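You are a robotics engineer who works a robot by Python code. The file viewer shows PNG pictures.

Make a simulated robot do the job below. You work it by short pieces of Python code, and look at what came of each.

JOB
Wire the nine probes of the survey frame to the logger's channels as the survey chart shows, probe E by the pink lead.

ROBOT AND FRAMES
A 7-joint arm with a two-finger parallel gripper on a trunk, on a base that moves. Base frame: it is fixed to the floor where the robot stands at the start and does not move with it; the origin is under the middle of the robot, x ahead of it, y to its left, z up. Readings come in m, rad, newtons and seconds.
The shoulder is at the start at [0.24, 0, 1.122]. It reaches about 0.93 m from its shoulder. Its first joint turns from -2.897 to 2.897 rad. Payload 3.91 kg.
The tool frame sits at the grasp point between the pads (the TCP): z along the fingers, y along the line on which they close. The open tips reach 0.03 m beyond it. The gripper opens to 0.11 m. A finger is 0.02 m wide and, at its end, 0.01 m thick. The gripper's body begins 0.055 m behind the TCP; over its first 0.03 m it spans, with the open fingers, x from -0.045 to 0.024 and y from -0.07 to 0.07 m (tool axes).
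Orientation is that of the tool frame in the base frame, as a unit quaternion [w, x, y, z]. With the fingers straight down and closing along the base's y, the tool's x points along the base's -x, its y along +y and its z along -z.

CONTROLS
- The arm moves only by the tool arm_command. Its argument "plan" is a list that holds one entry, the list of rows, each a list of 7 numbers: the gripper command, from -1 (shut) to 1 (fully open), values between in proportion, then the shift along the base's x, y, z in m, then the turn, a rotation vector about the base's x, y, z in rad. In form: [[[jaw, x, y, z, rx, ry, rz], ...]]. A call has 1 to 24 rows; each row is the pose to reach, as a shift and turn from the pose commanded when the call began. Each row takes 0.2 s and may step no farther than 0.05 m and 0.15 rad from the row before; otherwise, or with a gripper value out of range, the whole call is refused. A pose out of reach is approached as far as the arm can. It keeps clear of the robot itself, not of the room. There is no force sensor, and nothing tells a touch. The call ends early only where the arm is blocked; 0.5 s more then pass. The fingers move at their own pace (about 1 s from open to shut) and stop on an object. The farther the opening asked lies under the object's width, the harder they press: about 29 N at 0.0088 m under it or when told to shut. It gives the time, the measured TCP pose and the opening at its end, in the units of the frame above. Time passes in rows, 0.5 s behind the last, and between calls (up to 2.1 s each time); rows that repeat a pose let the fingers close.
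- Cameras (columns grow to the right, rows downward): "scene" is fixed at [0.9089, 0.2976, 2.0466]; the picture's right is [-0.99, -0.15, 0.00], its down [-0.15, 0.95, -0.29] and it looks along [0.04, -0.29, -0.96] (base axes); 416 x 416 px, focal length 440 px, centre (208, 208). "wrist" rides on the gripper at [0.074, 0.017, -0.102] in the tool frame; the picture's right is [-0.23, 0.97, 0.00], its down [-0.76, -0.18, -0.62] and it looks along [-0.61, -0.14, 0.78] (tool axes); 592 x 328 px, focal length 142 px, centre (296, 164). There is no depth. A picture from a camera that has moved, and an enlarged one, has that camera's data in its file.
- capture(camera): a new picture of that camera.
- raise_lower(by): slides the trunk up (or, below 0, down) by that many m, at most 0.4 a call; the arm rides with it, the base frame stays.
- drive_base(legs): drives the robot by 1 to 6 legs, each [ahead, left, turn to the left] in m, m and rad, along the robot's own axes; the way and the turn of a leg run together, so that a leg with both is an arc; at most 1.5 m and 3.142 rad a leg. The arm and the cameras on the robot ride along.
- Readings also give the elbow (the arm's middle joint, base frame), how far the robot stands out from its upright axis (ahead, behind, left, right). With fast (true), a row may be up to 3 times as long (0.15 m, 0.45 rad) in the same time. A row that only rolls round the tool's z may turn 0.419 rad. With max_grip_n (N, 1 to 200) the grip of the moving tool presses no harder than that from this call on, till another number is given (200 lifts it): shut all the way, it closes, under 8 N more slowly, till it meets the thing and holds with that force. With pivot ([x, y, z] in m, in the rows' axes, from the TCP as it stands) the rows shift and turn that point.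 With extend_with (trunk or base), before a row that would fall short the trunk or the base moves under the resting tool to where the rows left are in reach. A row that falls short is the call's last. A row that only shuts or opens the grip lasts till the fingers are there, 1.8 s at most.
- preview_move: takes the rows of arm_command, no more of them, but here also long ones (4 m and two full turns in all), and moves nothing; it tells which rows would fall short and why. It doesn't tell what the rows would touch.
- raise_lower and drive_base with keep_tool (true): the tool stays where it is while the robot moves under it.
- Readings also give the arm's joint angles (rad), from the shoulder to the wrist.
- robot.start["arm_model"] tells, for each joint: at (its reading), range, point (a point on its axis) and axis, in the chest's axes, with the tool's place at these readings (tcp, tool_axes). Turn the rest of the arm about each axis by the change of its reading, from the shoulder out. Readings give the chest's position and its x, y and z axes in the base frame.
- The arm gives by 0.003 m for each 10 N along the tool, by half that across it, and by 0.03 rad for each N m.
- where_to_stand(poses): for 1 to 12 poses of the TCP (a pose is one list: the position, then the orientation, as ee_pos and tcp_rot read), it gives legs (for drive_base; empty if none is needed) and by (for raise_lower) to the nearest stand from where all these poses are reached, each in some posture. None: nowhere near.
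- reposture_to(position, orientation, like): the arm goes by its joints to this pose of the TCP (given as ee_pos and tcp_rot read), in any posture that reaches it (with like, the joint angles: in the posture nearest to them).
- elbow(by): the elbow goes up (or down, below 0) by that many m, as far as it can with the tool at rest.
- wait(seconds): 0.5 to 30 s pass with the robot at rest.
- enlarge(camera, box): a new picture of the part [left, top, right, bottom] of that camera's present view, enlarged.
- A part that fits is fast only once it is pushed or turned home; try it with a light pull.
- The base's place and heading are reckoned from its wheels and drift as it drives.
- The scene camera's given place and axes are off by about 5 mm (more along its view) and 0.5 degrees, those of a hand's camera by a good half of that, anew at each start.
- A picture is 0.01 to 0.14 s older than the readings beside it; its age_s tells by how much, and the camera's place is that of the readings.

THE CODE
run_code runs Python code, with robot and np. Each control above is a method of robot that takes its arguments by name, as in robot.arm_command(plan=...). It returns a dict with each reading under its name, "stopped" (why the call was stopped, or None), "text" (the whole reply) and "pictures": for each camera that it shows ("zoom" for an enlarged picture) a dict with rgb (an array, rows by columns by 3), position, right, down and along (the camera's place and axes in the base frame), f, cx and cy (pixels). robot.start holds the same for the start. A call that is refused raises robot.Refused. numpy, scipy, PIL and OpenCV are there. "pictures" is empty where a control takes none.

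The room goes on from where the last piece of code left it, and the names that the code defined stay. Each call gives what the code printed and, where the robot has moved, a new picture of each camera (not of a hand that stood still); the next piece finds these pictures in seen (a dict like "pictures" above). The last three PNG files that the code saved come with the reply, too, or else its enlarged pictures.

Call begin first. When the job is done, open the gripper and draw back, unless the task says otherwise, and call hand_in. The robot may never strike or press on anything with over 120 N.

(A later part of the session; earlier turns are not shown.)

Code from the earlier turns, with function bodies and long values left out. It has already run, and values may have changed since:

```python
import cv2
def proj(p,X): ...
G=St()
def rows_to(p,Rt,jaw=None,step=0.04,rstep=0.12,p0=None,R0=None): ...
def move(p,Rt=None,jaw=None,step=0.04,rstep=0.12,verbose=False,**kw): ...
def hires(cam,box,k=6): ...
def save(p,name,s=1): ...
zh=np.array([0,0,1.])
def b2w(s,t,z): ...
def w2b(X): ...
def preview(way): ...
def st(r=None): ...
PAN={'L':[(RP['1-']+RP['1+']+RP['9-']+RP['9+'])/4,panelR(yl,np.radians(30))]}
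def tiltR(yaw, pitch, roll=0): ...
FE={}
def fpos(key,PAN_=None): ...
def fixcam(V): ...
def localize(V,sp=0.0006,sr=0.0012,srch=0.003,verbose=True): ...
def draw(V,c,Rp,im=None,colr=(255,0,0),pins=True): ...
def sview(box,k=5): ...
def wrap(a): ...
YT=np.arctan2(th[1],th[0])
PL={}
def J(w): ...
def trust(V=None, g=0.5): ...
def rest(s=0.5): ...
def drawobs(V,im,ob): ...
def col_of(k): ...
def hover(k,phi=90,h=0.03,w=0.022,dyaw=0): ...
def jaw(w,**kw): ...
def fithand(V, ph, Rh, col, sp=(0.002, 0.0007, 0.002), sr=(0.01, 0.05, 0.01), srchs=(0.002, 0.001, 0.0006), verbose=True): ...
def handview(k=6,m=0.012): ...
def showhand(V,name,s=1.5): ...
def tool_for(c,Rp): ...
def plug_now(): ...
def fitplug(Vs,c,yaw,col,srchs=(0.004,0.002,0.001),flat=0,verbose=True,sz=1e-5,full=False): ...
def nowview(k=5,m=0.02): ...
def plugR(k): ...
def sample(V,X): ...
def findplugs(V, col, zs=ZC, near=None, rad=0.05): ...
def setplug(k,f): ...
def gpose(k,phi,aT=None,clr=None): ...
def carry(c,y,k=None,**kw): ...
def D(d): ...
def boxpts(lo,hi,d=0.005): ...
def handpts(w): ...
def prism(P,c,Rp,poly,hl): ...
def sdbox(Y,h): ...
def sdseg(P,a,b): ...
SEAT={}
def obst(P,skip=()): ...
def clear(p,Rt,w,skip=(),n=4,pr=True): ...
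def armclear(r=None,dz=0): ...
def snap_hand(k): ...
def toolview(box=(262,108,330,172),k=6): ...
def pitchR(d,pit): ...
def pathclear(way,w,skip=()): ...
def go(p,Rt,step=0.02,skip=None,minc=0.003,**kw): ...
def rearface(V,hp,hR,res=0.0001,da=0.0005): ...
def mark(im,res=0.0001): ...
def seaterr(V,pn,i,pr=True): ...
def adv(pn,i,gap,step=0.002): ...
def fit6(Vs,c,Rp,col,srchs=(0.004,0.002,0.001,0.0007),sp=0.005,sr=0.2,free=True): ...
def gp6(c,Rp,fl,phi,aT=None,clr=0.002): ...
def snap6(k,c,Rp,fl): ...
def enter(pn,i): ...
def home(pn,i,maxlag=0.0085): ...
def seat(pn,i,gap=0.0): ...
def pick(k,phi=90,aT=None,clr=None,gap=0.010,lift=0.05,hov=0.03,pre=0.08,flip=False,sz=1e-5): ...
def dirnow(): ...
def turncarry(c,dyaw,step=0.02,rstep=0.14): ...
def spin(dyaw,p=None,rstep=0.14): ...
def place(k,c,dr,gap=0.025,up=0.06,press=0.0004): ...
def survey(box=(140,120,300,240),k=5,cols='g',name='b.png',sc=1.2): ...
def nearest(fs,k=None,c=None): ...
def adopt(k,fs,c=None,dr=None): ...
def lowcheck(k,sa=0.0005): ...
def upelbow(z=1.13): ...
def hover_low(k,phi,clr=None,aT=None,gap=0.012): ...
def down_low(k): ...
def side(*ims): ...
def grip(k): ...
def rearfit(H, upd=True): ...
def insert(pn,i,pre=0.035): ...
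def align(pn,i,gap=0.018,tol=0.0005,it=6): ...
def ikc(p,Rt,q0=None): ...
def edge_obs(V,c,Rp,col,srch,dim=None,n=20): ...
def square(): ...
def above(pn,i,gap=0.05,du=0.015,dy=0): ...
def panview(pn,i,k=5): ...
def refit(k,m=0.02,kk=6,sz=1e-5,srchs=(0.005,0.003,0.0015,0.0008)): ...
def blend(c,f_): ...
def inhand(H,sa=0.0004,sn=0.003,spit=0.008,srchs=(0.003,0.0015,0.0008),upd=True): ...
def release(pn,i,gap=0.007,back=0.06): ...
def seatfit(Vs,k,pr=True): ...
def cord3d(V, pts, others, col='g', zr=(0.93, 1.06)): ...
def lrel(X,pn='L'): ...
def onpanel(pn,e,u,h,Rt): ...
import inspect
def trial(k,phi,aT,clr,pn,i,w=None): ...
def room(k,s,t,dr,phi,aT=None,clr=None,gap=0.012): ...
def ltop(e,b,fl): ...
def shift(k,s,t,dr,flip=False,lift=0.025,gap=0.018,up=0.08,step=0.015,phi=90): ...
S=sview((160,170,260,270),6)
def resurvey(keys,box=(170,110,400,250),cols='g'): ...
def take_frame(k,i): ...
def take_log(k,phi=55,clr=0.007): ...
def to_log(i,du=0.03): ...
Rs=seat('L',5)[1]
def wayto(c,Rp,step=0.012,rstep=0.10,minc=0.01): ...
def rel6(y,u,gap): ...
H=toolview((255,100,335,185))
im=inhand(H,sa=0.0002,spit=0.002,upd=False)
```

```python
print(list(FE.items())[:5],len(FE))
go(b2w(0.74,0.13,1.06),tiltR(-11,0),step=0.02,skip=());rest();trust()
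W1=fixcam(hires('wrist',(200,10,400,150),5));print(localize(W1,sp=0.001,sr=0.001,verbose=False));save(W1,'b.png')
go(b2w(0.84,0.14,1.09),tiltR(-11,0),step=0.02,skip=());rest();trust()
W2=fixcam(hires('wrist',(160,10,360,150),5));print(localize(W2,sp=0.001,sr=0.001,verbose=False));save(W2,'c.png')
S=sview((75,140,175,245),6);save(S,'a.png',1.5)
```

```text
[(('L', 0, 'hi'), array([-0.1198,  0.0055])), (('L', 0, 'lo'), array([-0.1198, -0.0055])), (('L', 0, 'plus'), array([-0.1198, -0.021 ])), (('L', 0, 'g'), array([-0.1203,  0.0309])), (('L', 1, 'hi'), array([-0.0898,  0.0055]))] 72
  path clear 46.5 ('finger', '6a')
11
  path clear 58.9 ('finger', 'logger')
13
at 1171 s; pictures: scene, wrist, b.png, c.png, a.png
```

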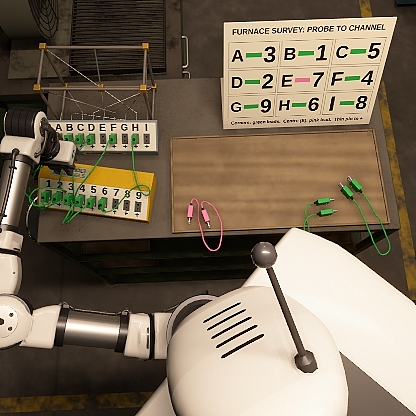

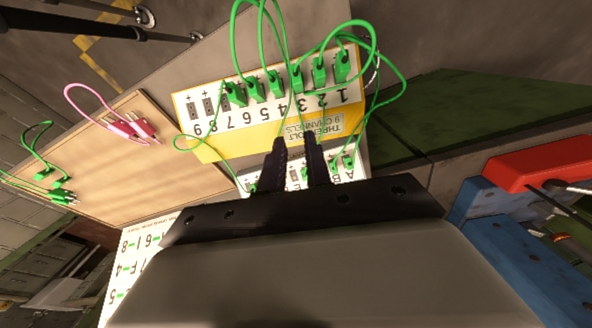

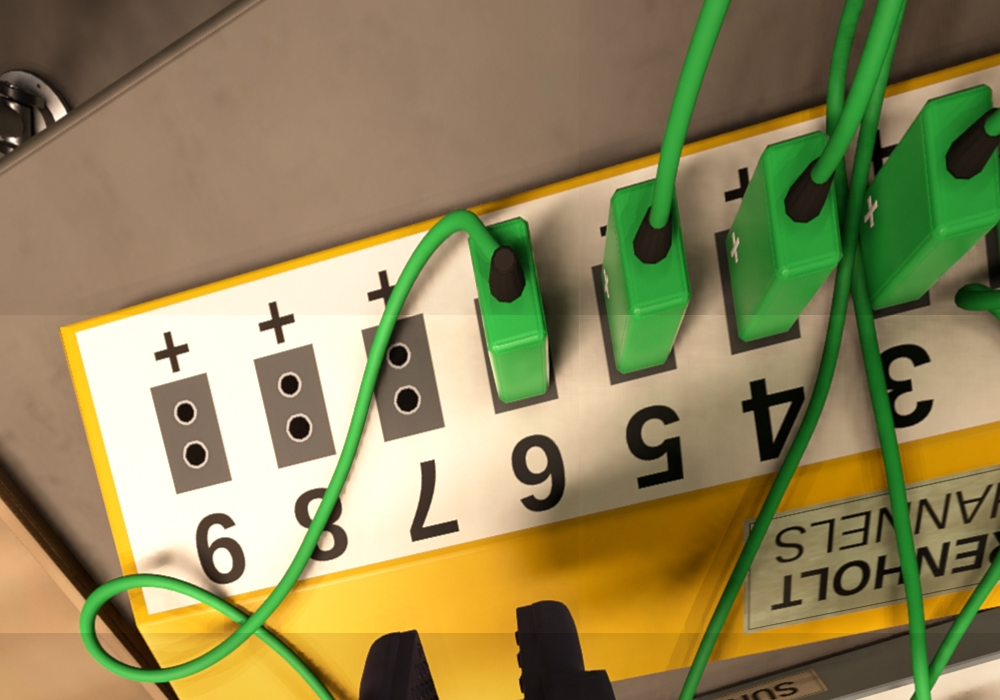

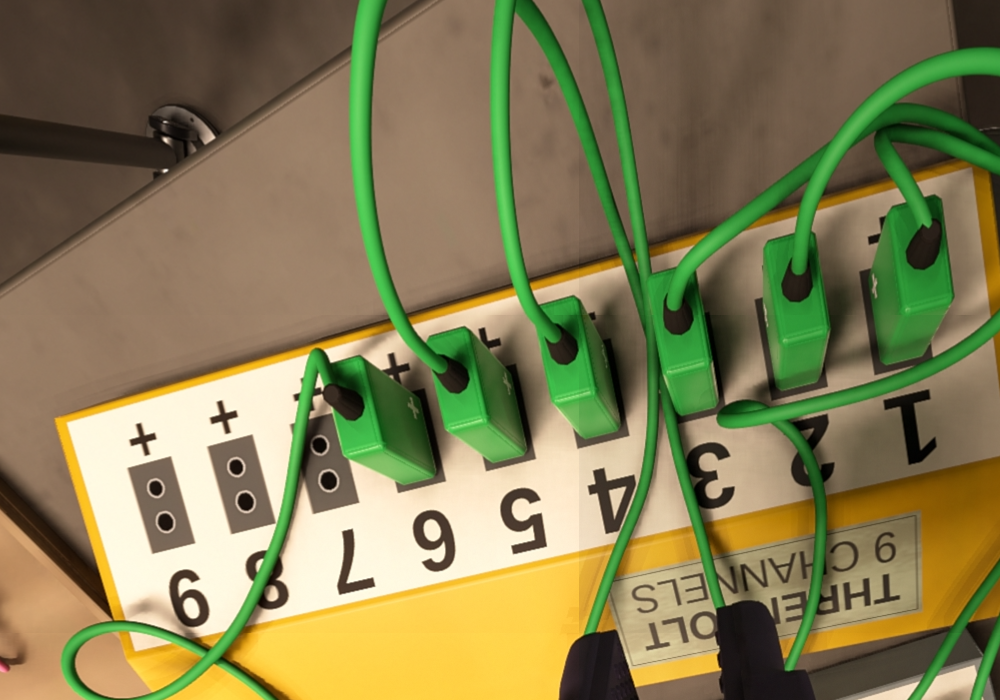

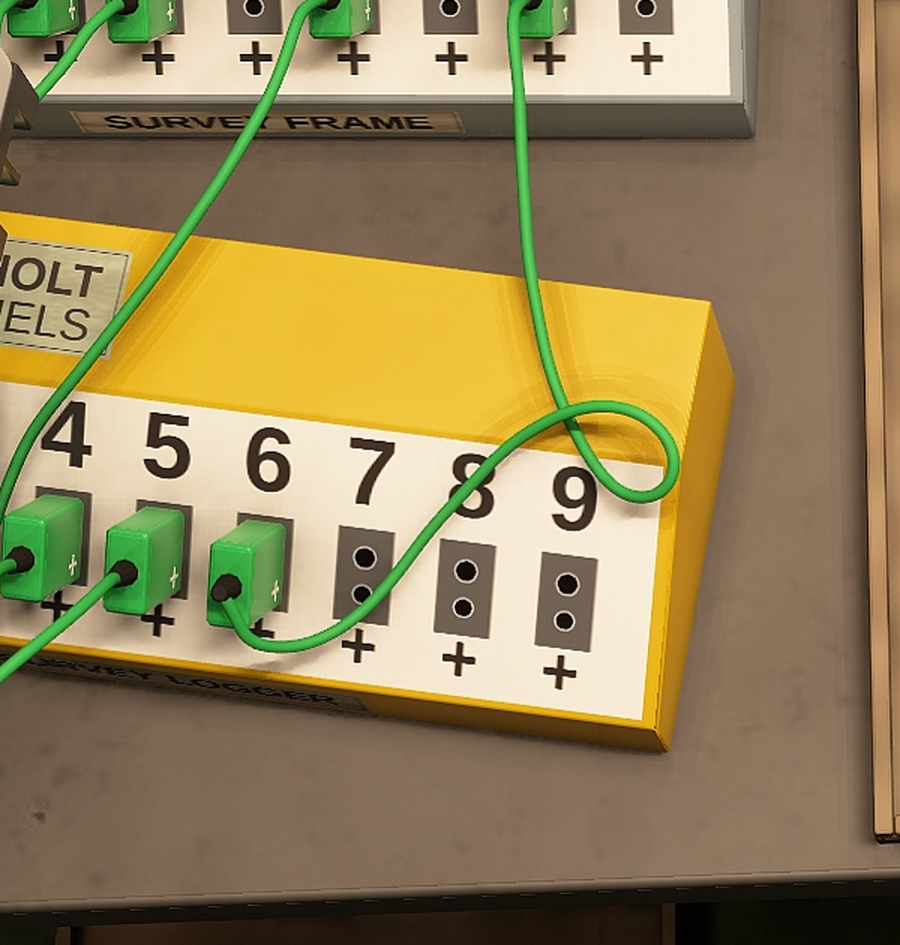

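```python
pts=np.array([(250,635),(290,648),(330,635),(370,607),(405,565),(440,525),(480,478),(520,440),(560,414),(610,406),(660,425),(672,465),(640,497),(600,474),(560,400),(540,330),(527,230),(520,120)])/1.5
X=cord3d(S,pts,[W1,W2],zr=(0.93,1.03))
c,Rp=PAN['L'];Y=(X-c)@Rp
for a_,b_ in zip(Y,X): print('e %.2f u %.1f h %.1f'%(a_[0]/0.03+5,a_[1]*1000,a_[2]*1000),w2b(b_))
im=W1['rgb'].copy()
for u in proj(W1,X): cv2.circle(im,tuple(u.astype(int)),4,(255,0,0),-1)
save(im,'b.png')
```

```text
e 6.09 u -17.2 h 17.6 [0.7706 0.0682 0.959 ]
e 6.50 u -19.2 h 18.7 [0.7591 0.0636 0.959 ]
e 6.81 u -15.8 h 11.0 [0.7487 0.0683 0.954 ]
e 7.12 u -7.8 h 4.1 [0.7375 0.0768 0.952 ]
e 7.41 u 5.4 h 1.7 [0.7265 0.0875 0.9565]
e 7.71 u 18.2 h 0.1 [0.7154 0.0974 0.9615]
e 8.08 u 34.2 h 3.0 [0.7019 0.1074 0.972 ]
e 8.47 u 47.6 h 6.8 [0.6887 0.1147 0.982 ]
e 8.89 u 58.2 h 14.5 [0.6753 0.1174 0.994 ]
e 9.34 u 61.9 h 12.4 [0.6611 0.119  0.994 ]
e 9.86 u 59.1 h 16.4 [0.6468 0.1117 0.996 ]
e 10.03 u 49.0 h 20.5 [0.6439 0.1    0.9945]
e 9.72 u 37.6 h 16.1 [0.6543 0.0943 0.985 ]
e 9.27 u 40.8 h 7.3 [0.6664 0.104  0.979 ]
e 8.74 u 58.4 h -4.6 [0.6777 0.1278 0.9775]
e 8.44 u 76.8 h -11.2 [0.6827 0.1484 0.981 ]
e 7.73 u 94.5 h -80.3 [0.6942 0.2015 0.93  ]
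e 7.43 u 125.3 h -98.2 [0.696  0.2382 0.93  ]
at 1171 s; pictures: b.png
```

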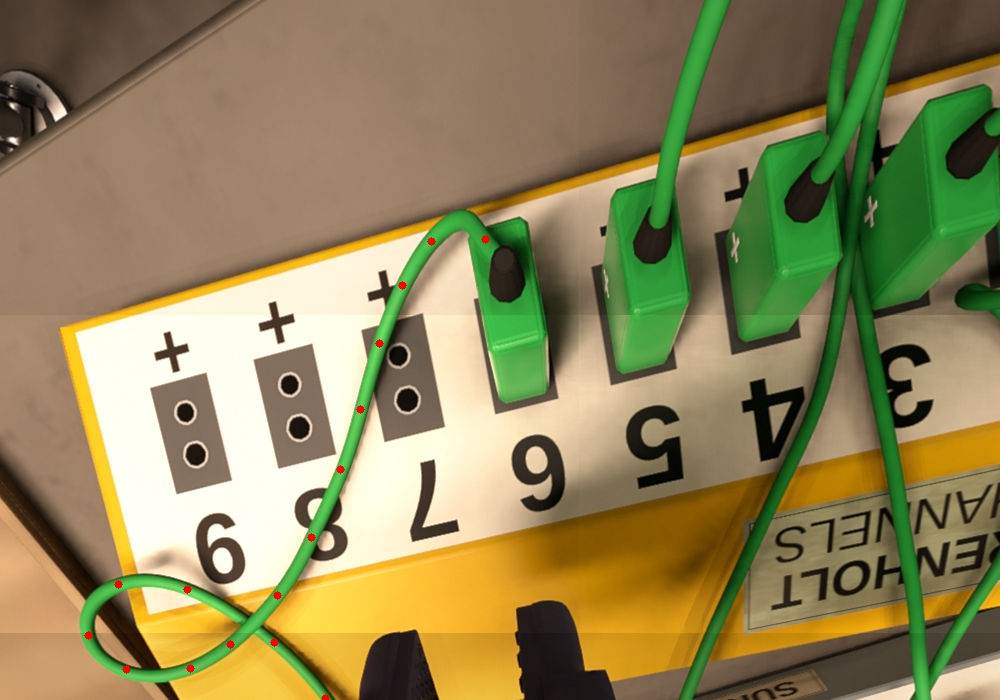

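```python
Pc=(X[9]*0.75+X[10]*0.25);dv=X[8]-X[10];yaw=np.degrees(wrap(np.arctan2(dv[1],dv[0])-YT));print(w2b(Pc),yaw)
Rt=tiltR(yaw,0);pt=Pc+zh*(0.03-0.008)
clear(pt,Rt,0.016);ikc(pt,Rt)
move(b2w(0.70,0.13,1.10),tiltR(30,0),step=0.03,jaw=J(0.016));move(pt+zh*0.05,Rt,step=0.03);trust()
go(pt+zh*0.016,Rt,step=0.01,skip=());rest();trust()
V=fixcam(hires('wrist',(240,70,350,190),6));im=V['rgb'].copy()
for u in proj(V,X[7:14]): cv2.circle(im,tuple(u.astype(int)),4,(255,0,0),-1)
save(im,'b.png')
```

```text
[0.6575 0.1171 0.9945] 78.5548565155606
  clear [(10.6, 'finger', 'logger'), (79.5, 'finger', 'bench'), (86.8, 'finger', 'rim'), (89.6, 'finger', 'tray')]
   ik [-0.63  1.99  1.64  2.15 -1.89 -1.29 -2.03] 0.0 [ 0.84 -0.18  1.31]
  path clear 26.6 ('finger', 'logger')
at 1176 s; pictures: scene, wrist, b.png
```

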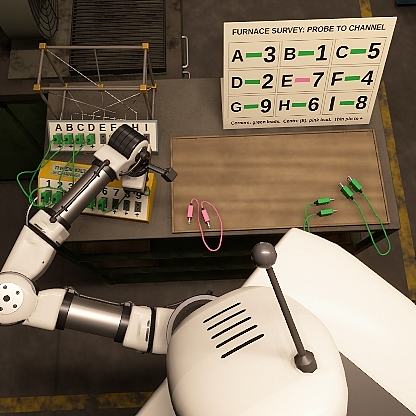

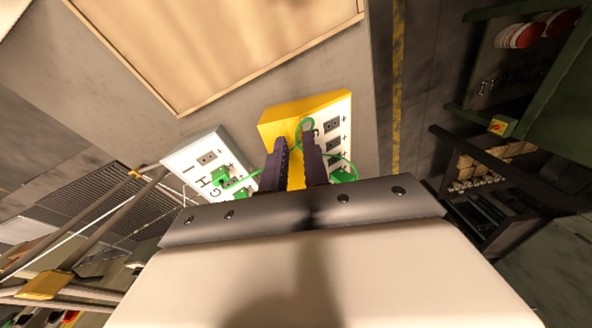

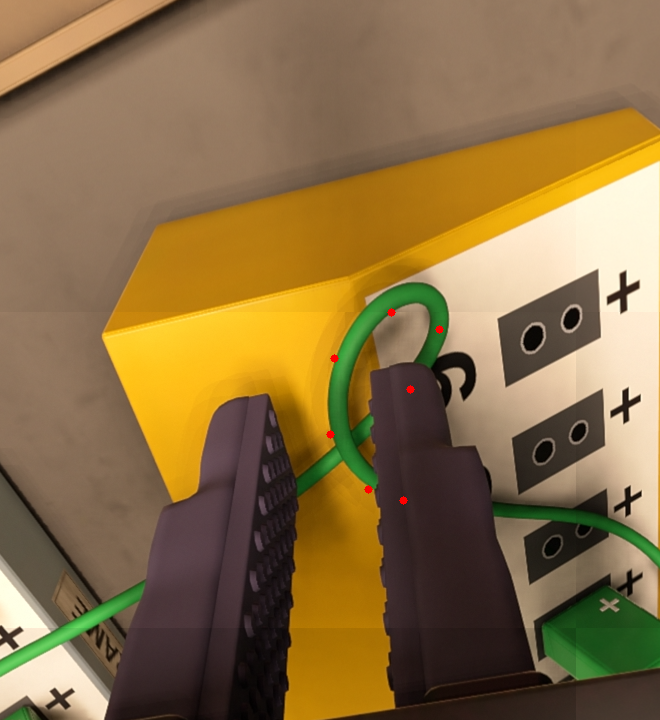

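```python
jaw(0.012);go(pt,Rt,step=0.005,skip=());rest()
jaw(0,max_grip_n=5);rest(1.0);print('width',G.last['width'])
go(pt+zh*0.012,Rt,step=0.005,skip=())
tgt=b2w(0.715,0.205,1.03);go(tgt,Rt,step=0.008,skip=());rest();print('width',G.last['width'])
save(hires('wrist',(200,40,400,200),4),'b.png');save(sview((75,130,175,245),6),'a.png',1.5)
```

```text
path clear 10.6 ('finger', 'logger')
width 0.0031
  path clear 14.6 ('finger', 'logger')
  path clear 22.7 ('finger', 'logger')
width 0.0031
at 1186 s; pictures: scene, wrist, b.png, a.png
```

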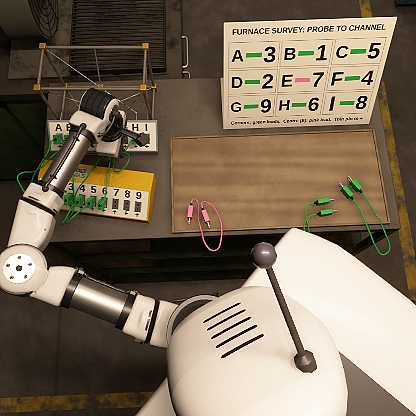

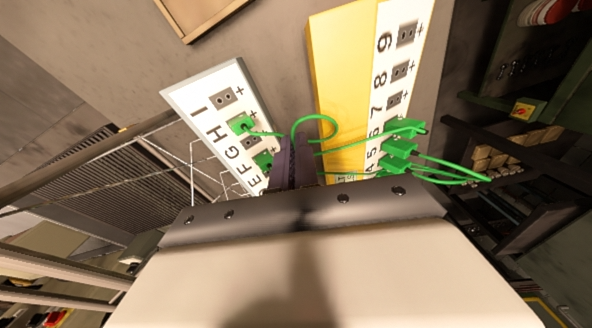

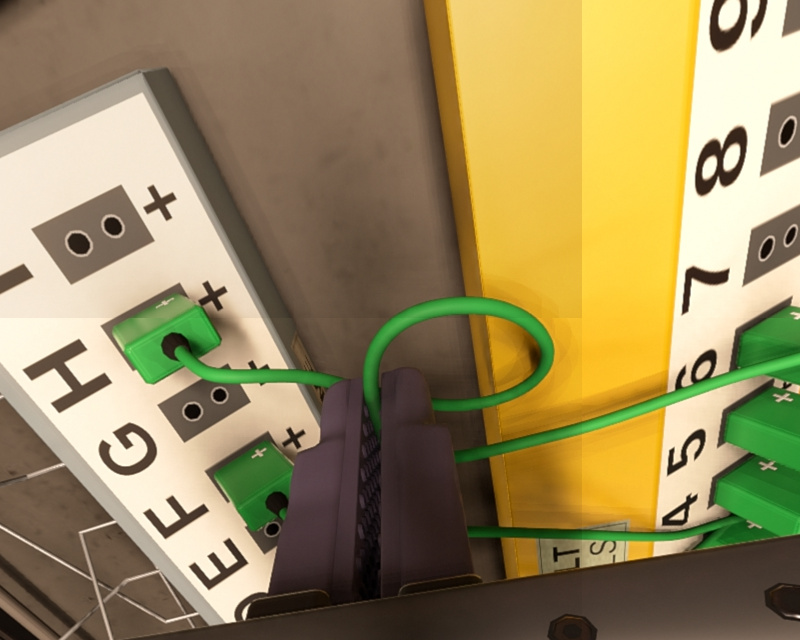

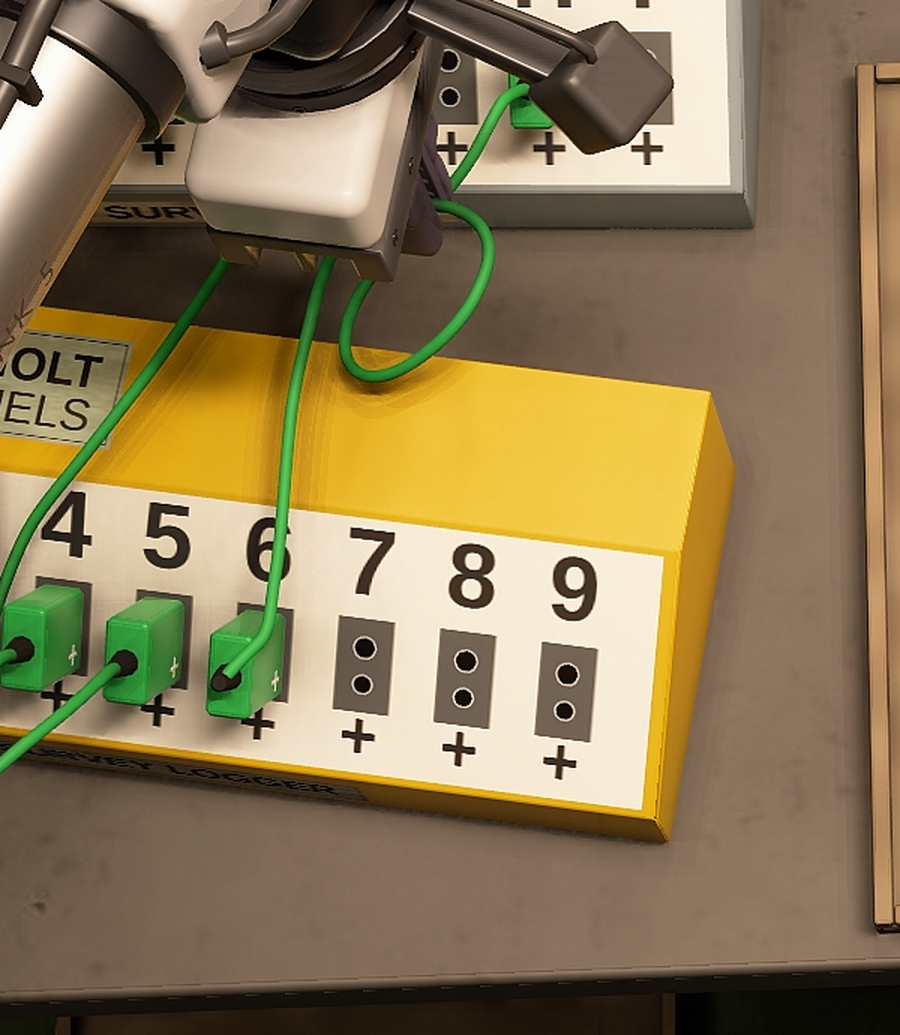

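```python
Rt2=tiltR(100,0)
go(b2w(0.73,0.213,1.015),Rt2,step=0.005,skip=())
go(b2w(0.735,0.213,0.982),Rt2,step=0.005,skip=());rest()
a=hires('wrist',(200,40,400,200),3)
jaw(0.012,max_grip_n=200);rest()
b=hires('wrist',(200,40,400,200),3);save(side(a['rgb'],b['rgb']),'b.png');save(sview((75,130,175,245),6),'a.png',1.5)
```

```text
path clear 23.5 ('finger', 'logger')
  path clear 15.5 ('finger', 'logger')
at 1191 s; pictures: scene, wrist, b.png, a.png
```

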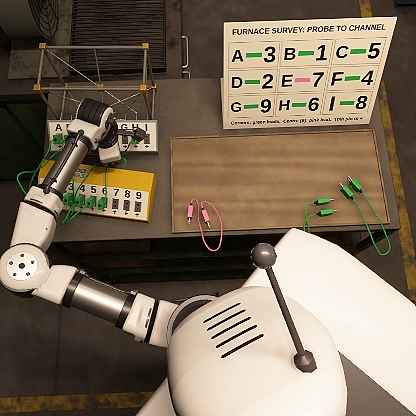

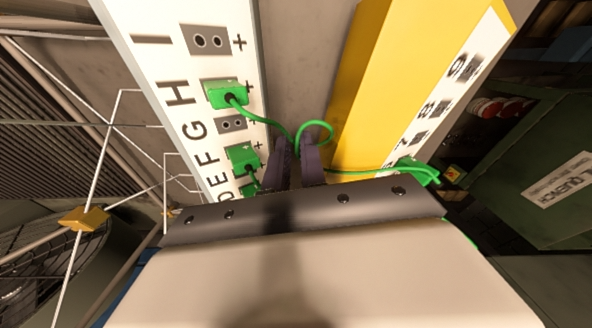

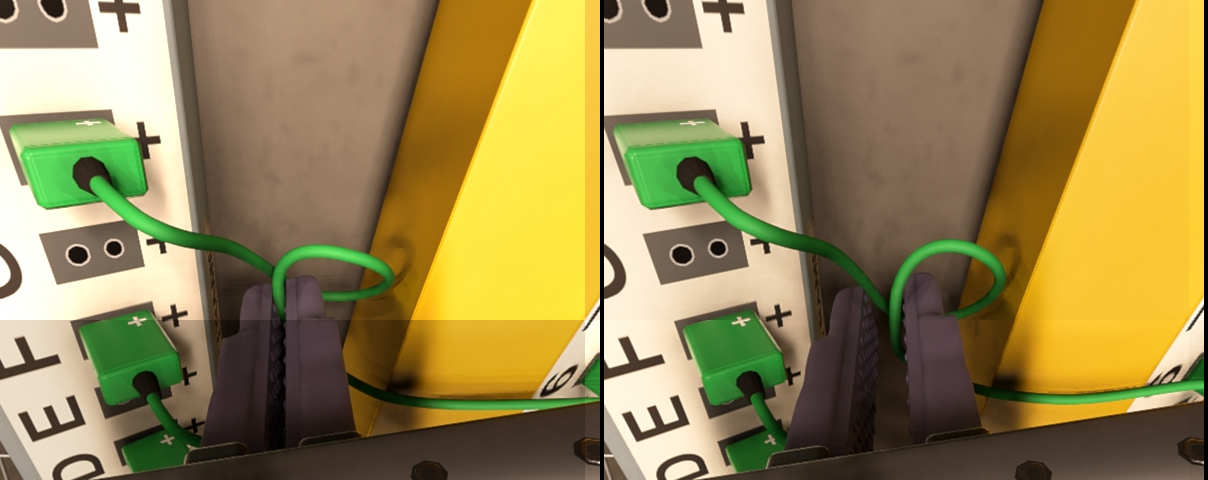

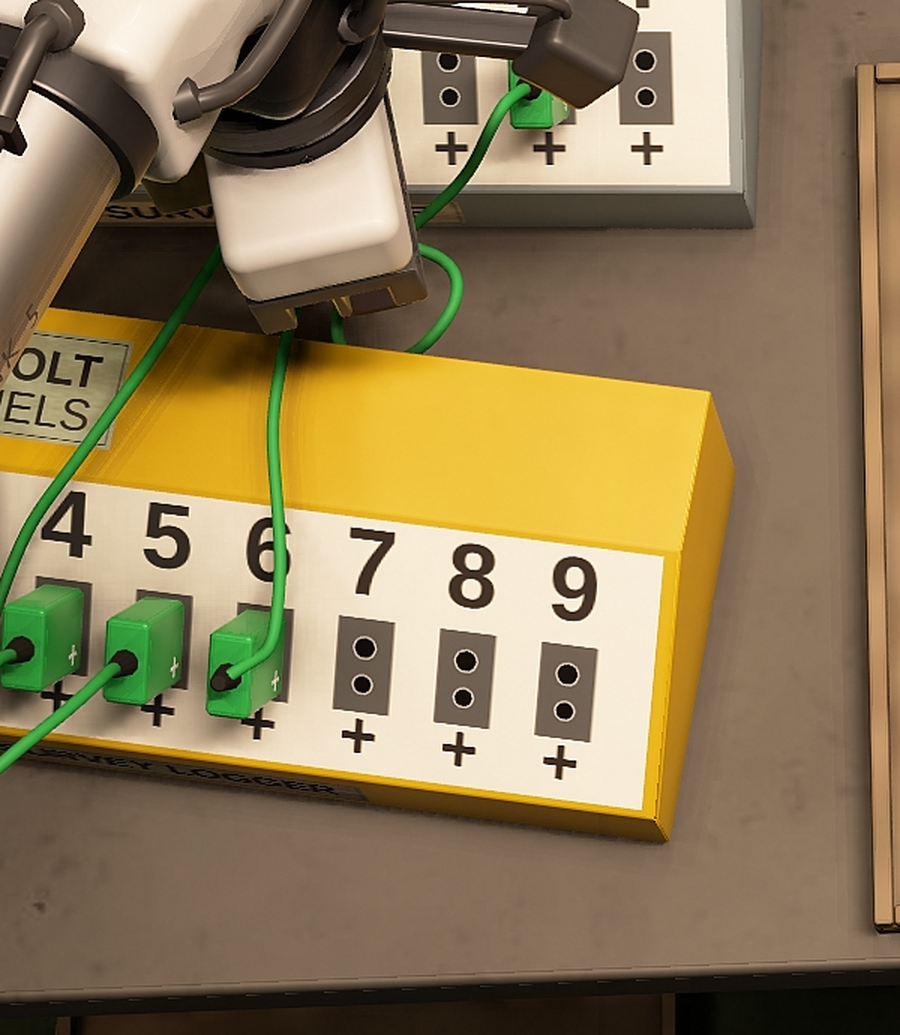

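```python
jaw(0.022);go(G.p+zh*0.03,G.R,step=0.004,skip=());go(G.p+zh*0.06,G.R,step=0.015,skip=());rest()
a=hires('wrist',(200,40,400,200),4);save(a,'b.png')
move(b2w(0.60,0.12,1.12),tiltR(20,0),step=0.03);move(b2w(0.50,0.10,1.10),tiltR(0,0),step=0.03);rest();trust()
save(sview((20,110,180,250),6),'a.png')
```

```text
path clear 8.9 ('finger', '5b')
  path clear 16.6 ('finger', '5b')
at 1200 s; pictures: scene, wrist, b.png, a.png
```

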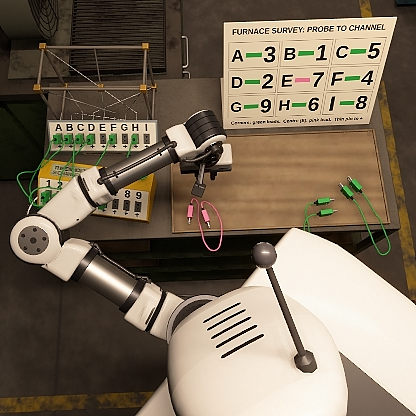

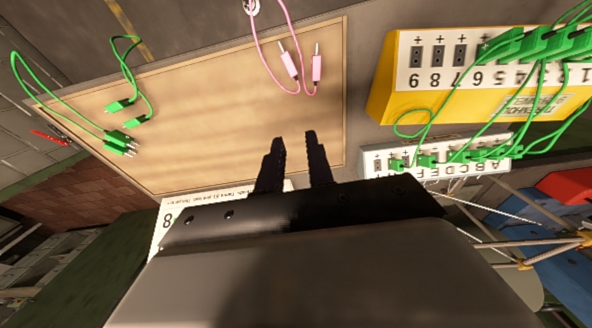

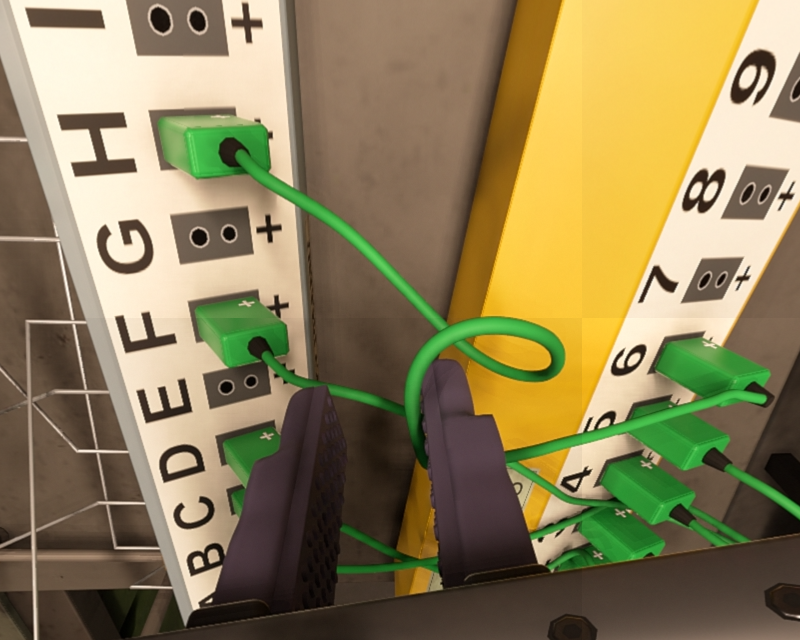

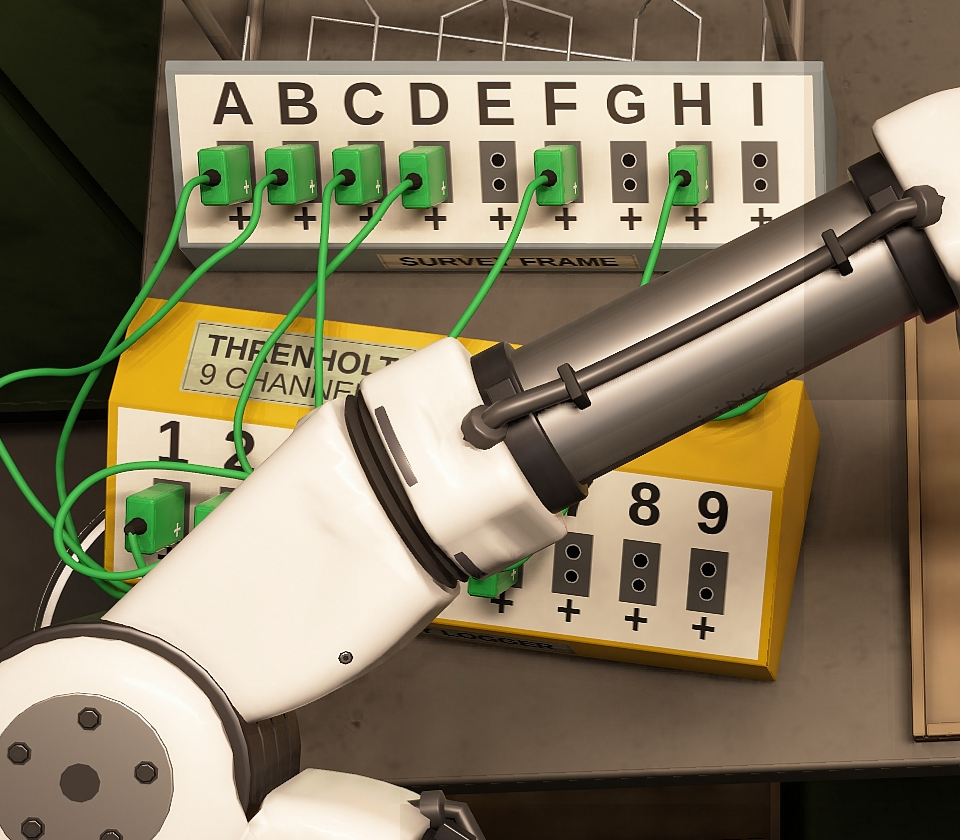

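```python
V=hires('wrist',(350,10,560,185),5);save(V,'b.png')
move(b2w(0.30,0.12,1.12),tiltR(0,0),step=0.04);rest();trust()
S=sview((20,110,180,250),6);
for k in SEAT: seatfit([S],k)
save(S,'a.png')
```

```text
1a ('F', 0) gap -0.10 [-0.01 -0.4   0.02] n 61 sd 0.62
1b ('L', 2) gap 0.17 [ 0.03  0.04 -0.  ] n 49 sd 0.51
2a ('F', 1) gap -0.28 [-0.01 -0.09  0.  ] n 57 sd 0.66
2b ('L', 0) gap -0.36 [-0.   -0.01  0.05] n 61 sd 0.44
4a ('F', 3) gap 0.57 [-0.01 -0.97 -0.08] n 50 sd 0.78
4b ('L', 1) gap -0.01 [-0.08 -0.23 -0.02] n 50 sd 0.63
8a ('F', 2) gap -0.39 [-0.02 -0.18  0.01] n 57 sd 0.74
8b ('L', 4) gap -0.54 [0.03 0.04 0.02] n 63 sd 0.54
5b ('F', 5) gap -0.06 [-0.02 -1.28 -0.05] n 29 sd 0.97
5a ('L', 3) gap -0.44 [-0.04 -0.05  0.05] n 59 sd 0.54
6b ('F', 7) gap 0.75 [-0.01 -0.87  0.01] n 26 sd 1.31
6a ('L', 5) gap -0.91 [0.12 0.19 0.02] n 62 sd 1.07
at 1203 s; pictures: scene, wrist, b.png, a.png
```

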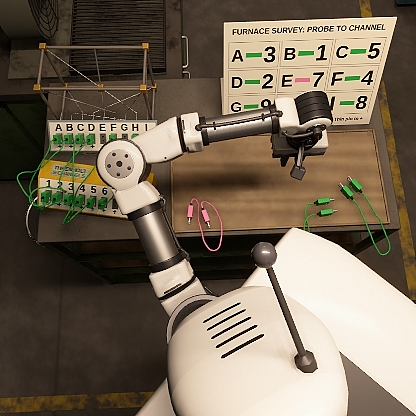

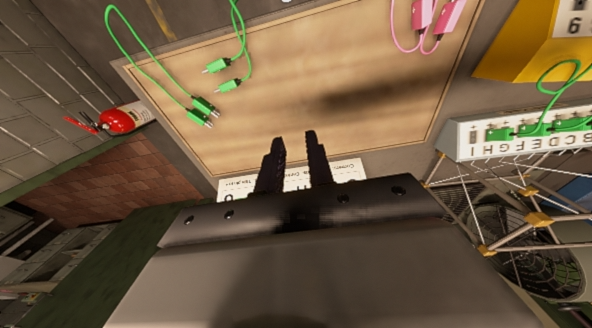

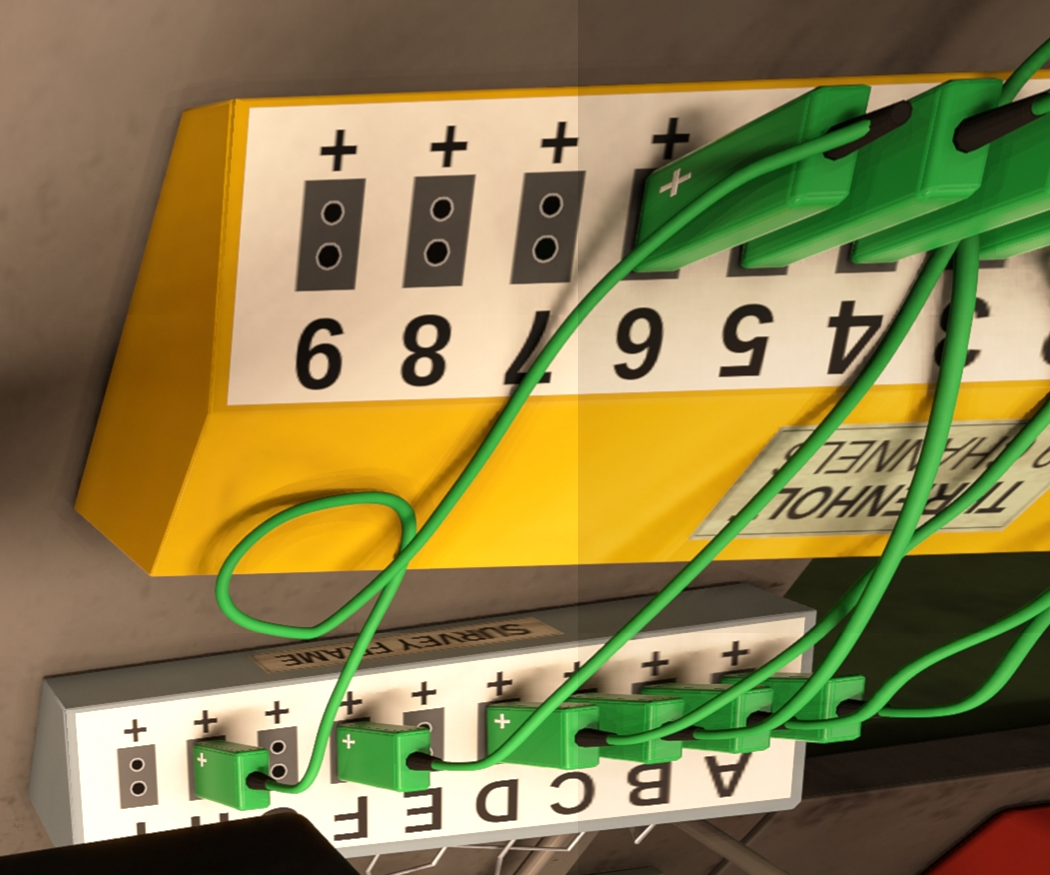

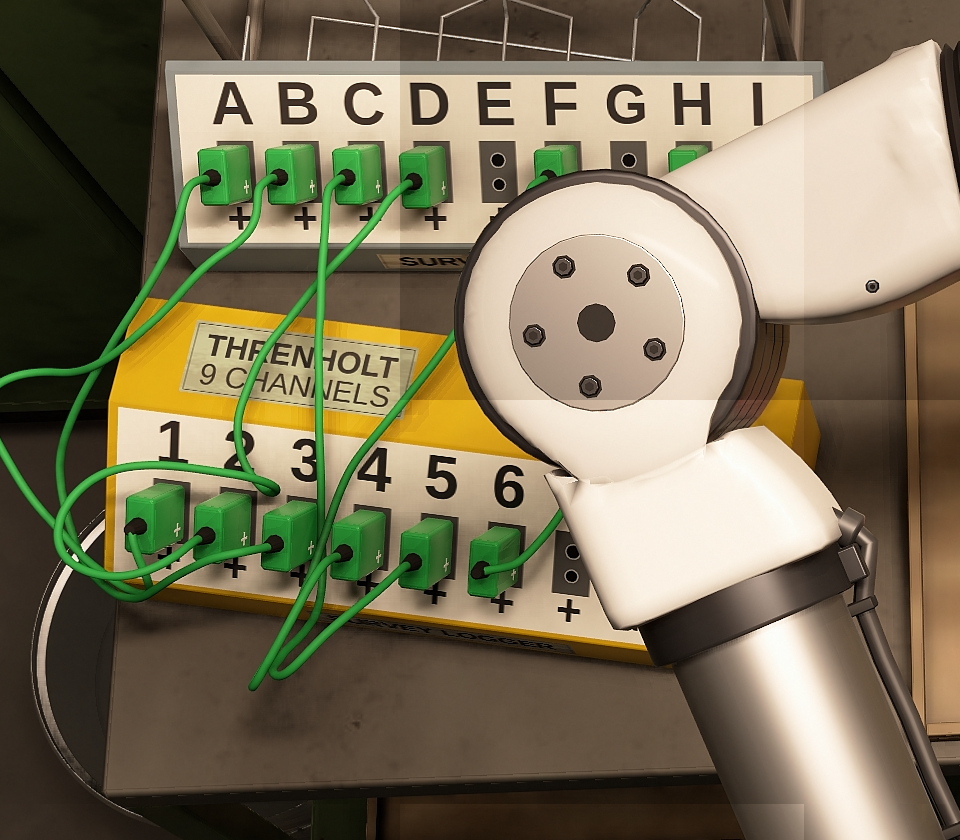

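```python
move(b2w(0.50,0.13,1.10),tiltR(0,0),step=0.04);rest();trust()
Sp=sview((170,185,240,260),6)
for k in('3a','3b'):
    c2,y2,inl=fitplug([Sp],PL[k][0],PL[k][1],'p',srchs=(0.004,0.002,0.001),flat=0,sz=1e-5,full=True);PL[k]=(c2,y2)
print([j['range'] for j in robot.start['arm_model']['joints']] if 'joints' in robot.start['arm_model'] else robot.start['arm_model'])
for k in('3b','3a'):
    p,Rt=gpose(k,34,None,0.005);clear(p,Rt,0.022,(k,))
    for q0 in([0,1.8,1.5,2.0,-2.3,-1.8,1.5],[0,1.8,1.5,2.0,-2.3,-1.8,-2.8],[0,1.8,1.5,1.5,-2.3,-1.8,2.5],[0.2,1.8,1.5,1.6,0.8,1.8,-1]): ikc(p,Rt,np.array(q0))
```

```text
plug [0.5449 0.0599 0.9251] dir 170.4 n 53 inl 53 med 0.05
plug [0.5052 0.0459 0.9252] dir -163.6 n 54 inl 53 med 0.08
{'at': [-1.66417, 1.77814, 1.08717, 1.89386, -1.94447, -1.94552, -0.35308], 'range': [[-2.86234, 2.86234], [-1.15192, 2.16421], [-2.56563, 2.56563], [0.03491, 2.56563], [-2.86234, 2.86234], [-2.00713, 2.00713], [-3.00197, 3.00197]], 'point': [[0.1, 0.0, 0.1], [0.1, 0.0, 0.0], [0.0901, 0.1052, 0.0222], [0.0985, 0.3503, 0.0902], [0.2061, 0.3457, 0.1443], [0.4199, 0.2671, 0.234], [0.4199, 0.2671, 0.164]], 'axis': [[0.0, 0.0, -1.0], [0.9956, 0.0933, 0.0], [-0.0913, 0.9743, 0.2059], [0.446, 0.2249, -0.8663], [0.8733, -0.3213, 0.3661], [-0.3453, -0.9385, 0.0001], [0.0001, -0.0001, -1.0]], 'slides': [False, False, False, False, False, False, False], 'tcp': [0.4199, 0.2671, 0.029], 'tool_axes': [[-1.0, -0.0005, -0.0001], [-0.0005, 1.0, -0.0001], [0.0001, -0.0001, -1.0]]}
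  clear [(-1.2, 'finger', '3a'), (5.3, 'finger', 'tray'), (9.5, 'cam', 'tray'), (11.0, 'finger', 'bench')]
   ik [-0.19  1.42  1.73  1.81 -2.28 -1.87  1.93] 0.0 [ 0.8  -0.04  1.11]
   ik [ 0.43  2.16  2.57  1.77 -2.86 -1.45 -3.  ] 0.2237 [0.62 0.04 1.34]
   ik [-0.15  1.61  1.88  1.81 -2.4  -1.73  2.07] 0.0 [ 0.8  -0.02  1.17]
   ik [-0.16  1.54  1.83  1.81  0.78  1.78 -1.12] 0.0 [ 0.8  -0.03  1.15]
  clear [(5.2, 'finger', 'tray'), (5.4, 'finger', '3b'), (9.4, 'cam', 'tray'), (10.9, 'finger', 'bench')]
   ik [-0.03  1.59  1.86  1.74 -2.21 -2.01  2.34] 0.0001 [0.76 0.01 1.16]
   ik [ 0.52  2.16  2.57  1.76 -2.79 -1.52 -3.  ] 0.1645 [0.59 0.05 1.34]
   ik [-0.01  1.63  1.9   1.74 -2.23 -1.97  2.37] 0.0 [0.76 0.01 1.18]
   ik [-0.03  1.59  1.86  1.74  0.93  2.01 -0.8 ] 0.0001 [0.76 0.01 1.16]
at 1205 s; pictures: scene, wrist, 4476_zoom.png, 4477_zoom.png, 4478_zoom.png
```

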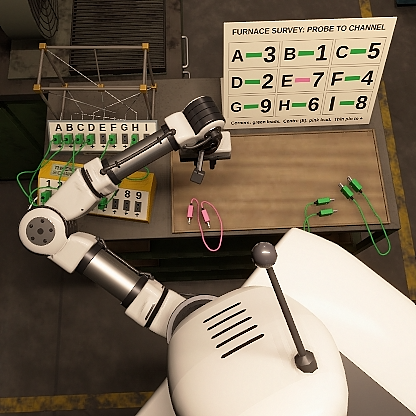

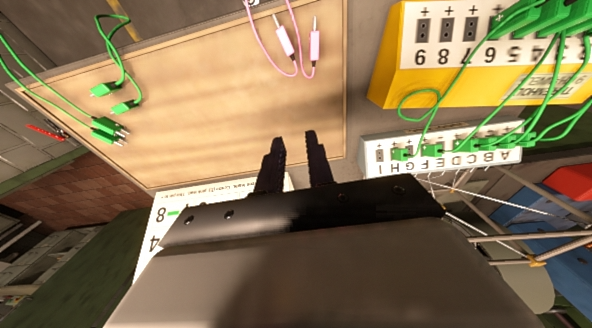

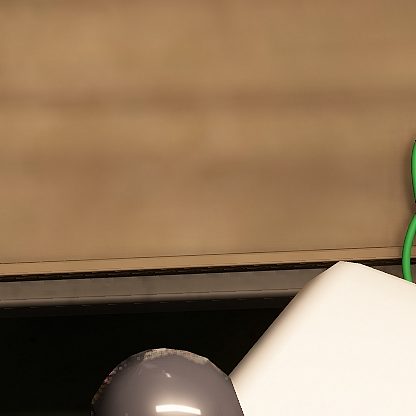

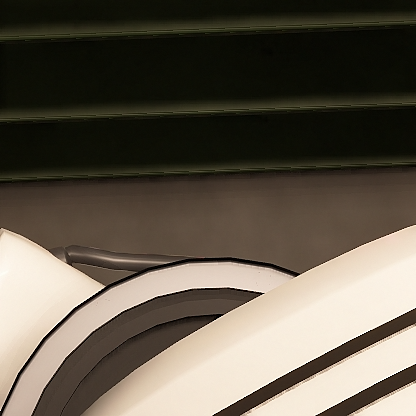

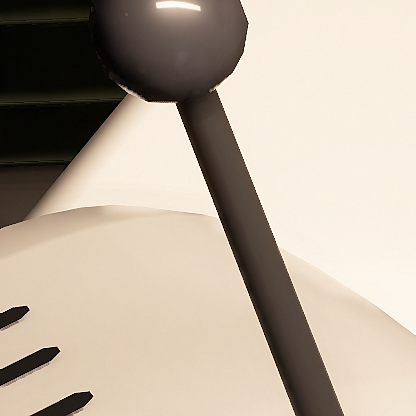

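```python
spin(-170,b2w(0.53,0.12,1.08));trust();st()
k='3a';p,Rt=gpose(k,35,None,0.007);clear(p,Rt,0.0225,(k,))
way=rows_to(p+zh*0.09,Rt,jaw=J(0.0225));print(len(way),preview(way))
way2=way+rows_to(p,Rt,jaw=J(0.0225),p0=p+zh*0.09,R0=Rt);print(preview(way2))
trial(k,35,None,0.007,'F',4)
```

```text
tcp b [0.5301 0.119  1.0785] elbow b [ 0.828  -0.0738  1.2187] q [-0.312, 1.684, 1.288, 2.166, -1.827, -1.738, 1.881] w 0.0221 chest z 1.1638
  clear [(5.4, 'finger', '3b'), (7.2, 'finger', 'tray'), (12.9, 'finger', 'bench'), (14.4, 'cam', 'tray')]
9 every row is in reach
every row is in reach
3a 35 F 5  clear [(3.6, 'finger', '5b'), (3.6, 'finger', '4a'), (4.6, 'finger', 'fpanel'), (11.4, 'flange', 'frame')]
   ik [-0.28  1.73  1.68  1.33 -1.77 -1.58 -0.17] 0.0 [ 0.82 -0.06  1.22]
at 1210 s; pictures: scene, wrist
```

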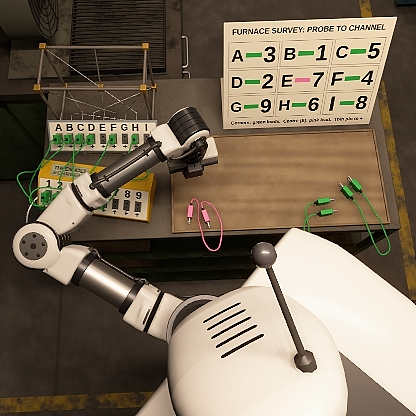

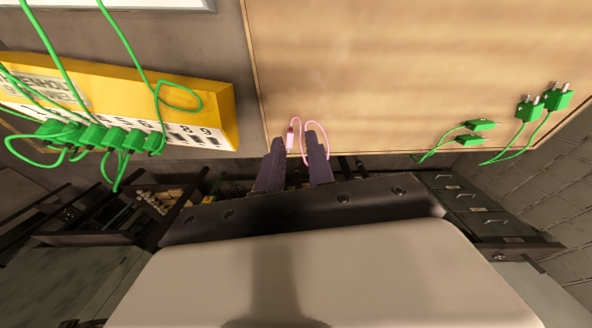

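```python
V=hover_low('3a',34,clr=0.007,gap=0.010);save(V['im'],'a.png',1.5);st()
save(hires('wrist',(220,40,380,190),5),'b.png')
```

```text
clear [(5.4, 'finger', '3b'), (7.2, 'finger', 'tray'), (11.4, 'cam', 'tray'), (12.9, 'finger', 'bench')]
  path clear 72.4 ('finger', '3a')
  arm clear [(63, 'chart'), (76, 'logger'), (83, 'frame')] elbow [ 0.7573 -0.0003  1.2496]
  path clear 15.0 ('finger', '3b')
in hand: d mm [-0.03  0.57  1.04] deg [ 0.01  0.01 -0.33] n 31 inl 31
  arm clear [(63, 'chart'), (81, 'frame'), (88, 'logger')] elbow [0.751  0.0131 1.2343]
tcp b [0.5429 0.0789 0.9747] elbow b [0.751  0.0131 1.2343] q [0.019, 1.791, 1.972, 1.756, -2.354, -1.908, 2.447] w 0.0221 chest z 1.1682
at 1214 s; pictures: scene, wrist, a.png, b.png
```

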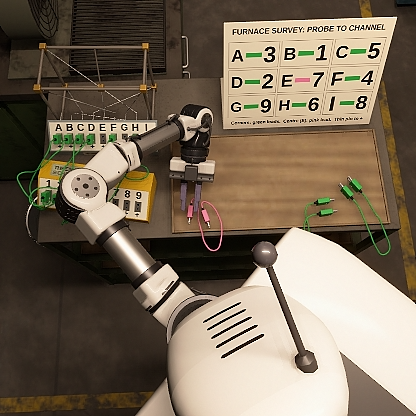

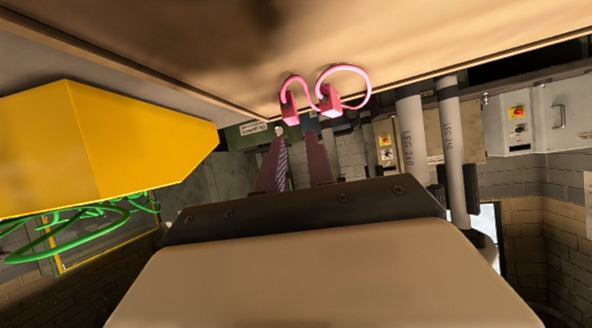

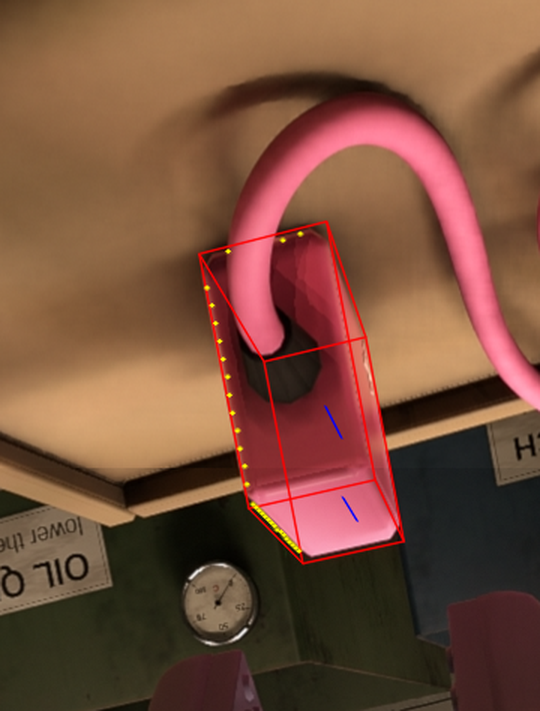

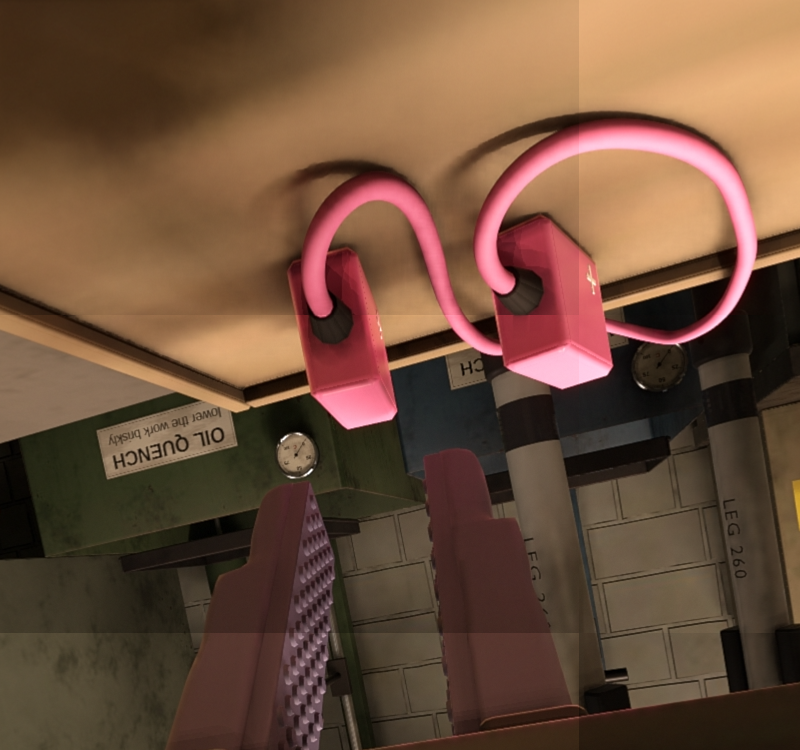

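```python
V1,V2=down_low('3a');save(side(V1['im'],V2['im']),'a.png')
grip('3a');rest()
H=toolview();top,bot,im=rearfit(H);save(side(draw(H,G.hp,G.hR),im),'b.png',1.5)
save(sview((150,170,260,270),6),'c.png',1.3)
```

```text
path clear 6.7 ('finger', '3b')
in hand: d mm [0.04 0.75 0.07] deg [-0.02  0.01 -0.11] n 14 inl 14
  path clear 4.4 ('finger', '3b')
in hand: d mm [ 0.05 -0.06  0.84] deg [0.02 0.   0.03] n 16 inl 12
  width 0.0121
  rear face top 13.40 bottom -12.40
at 1221 s; pictures: scene, wrist, a.png, b.png, c.png
```

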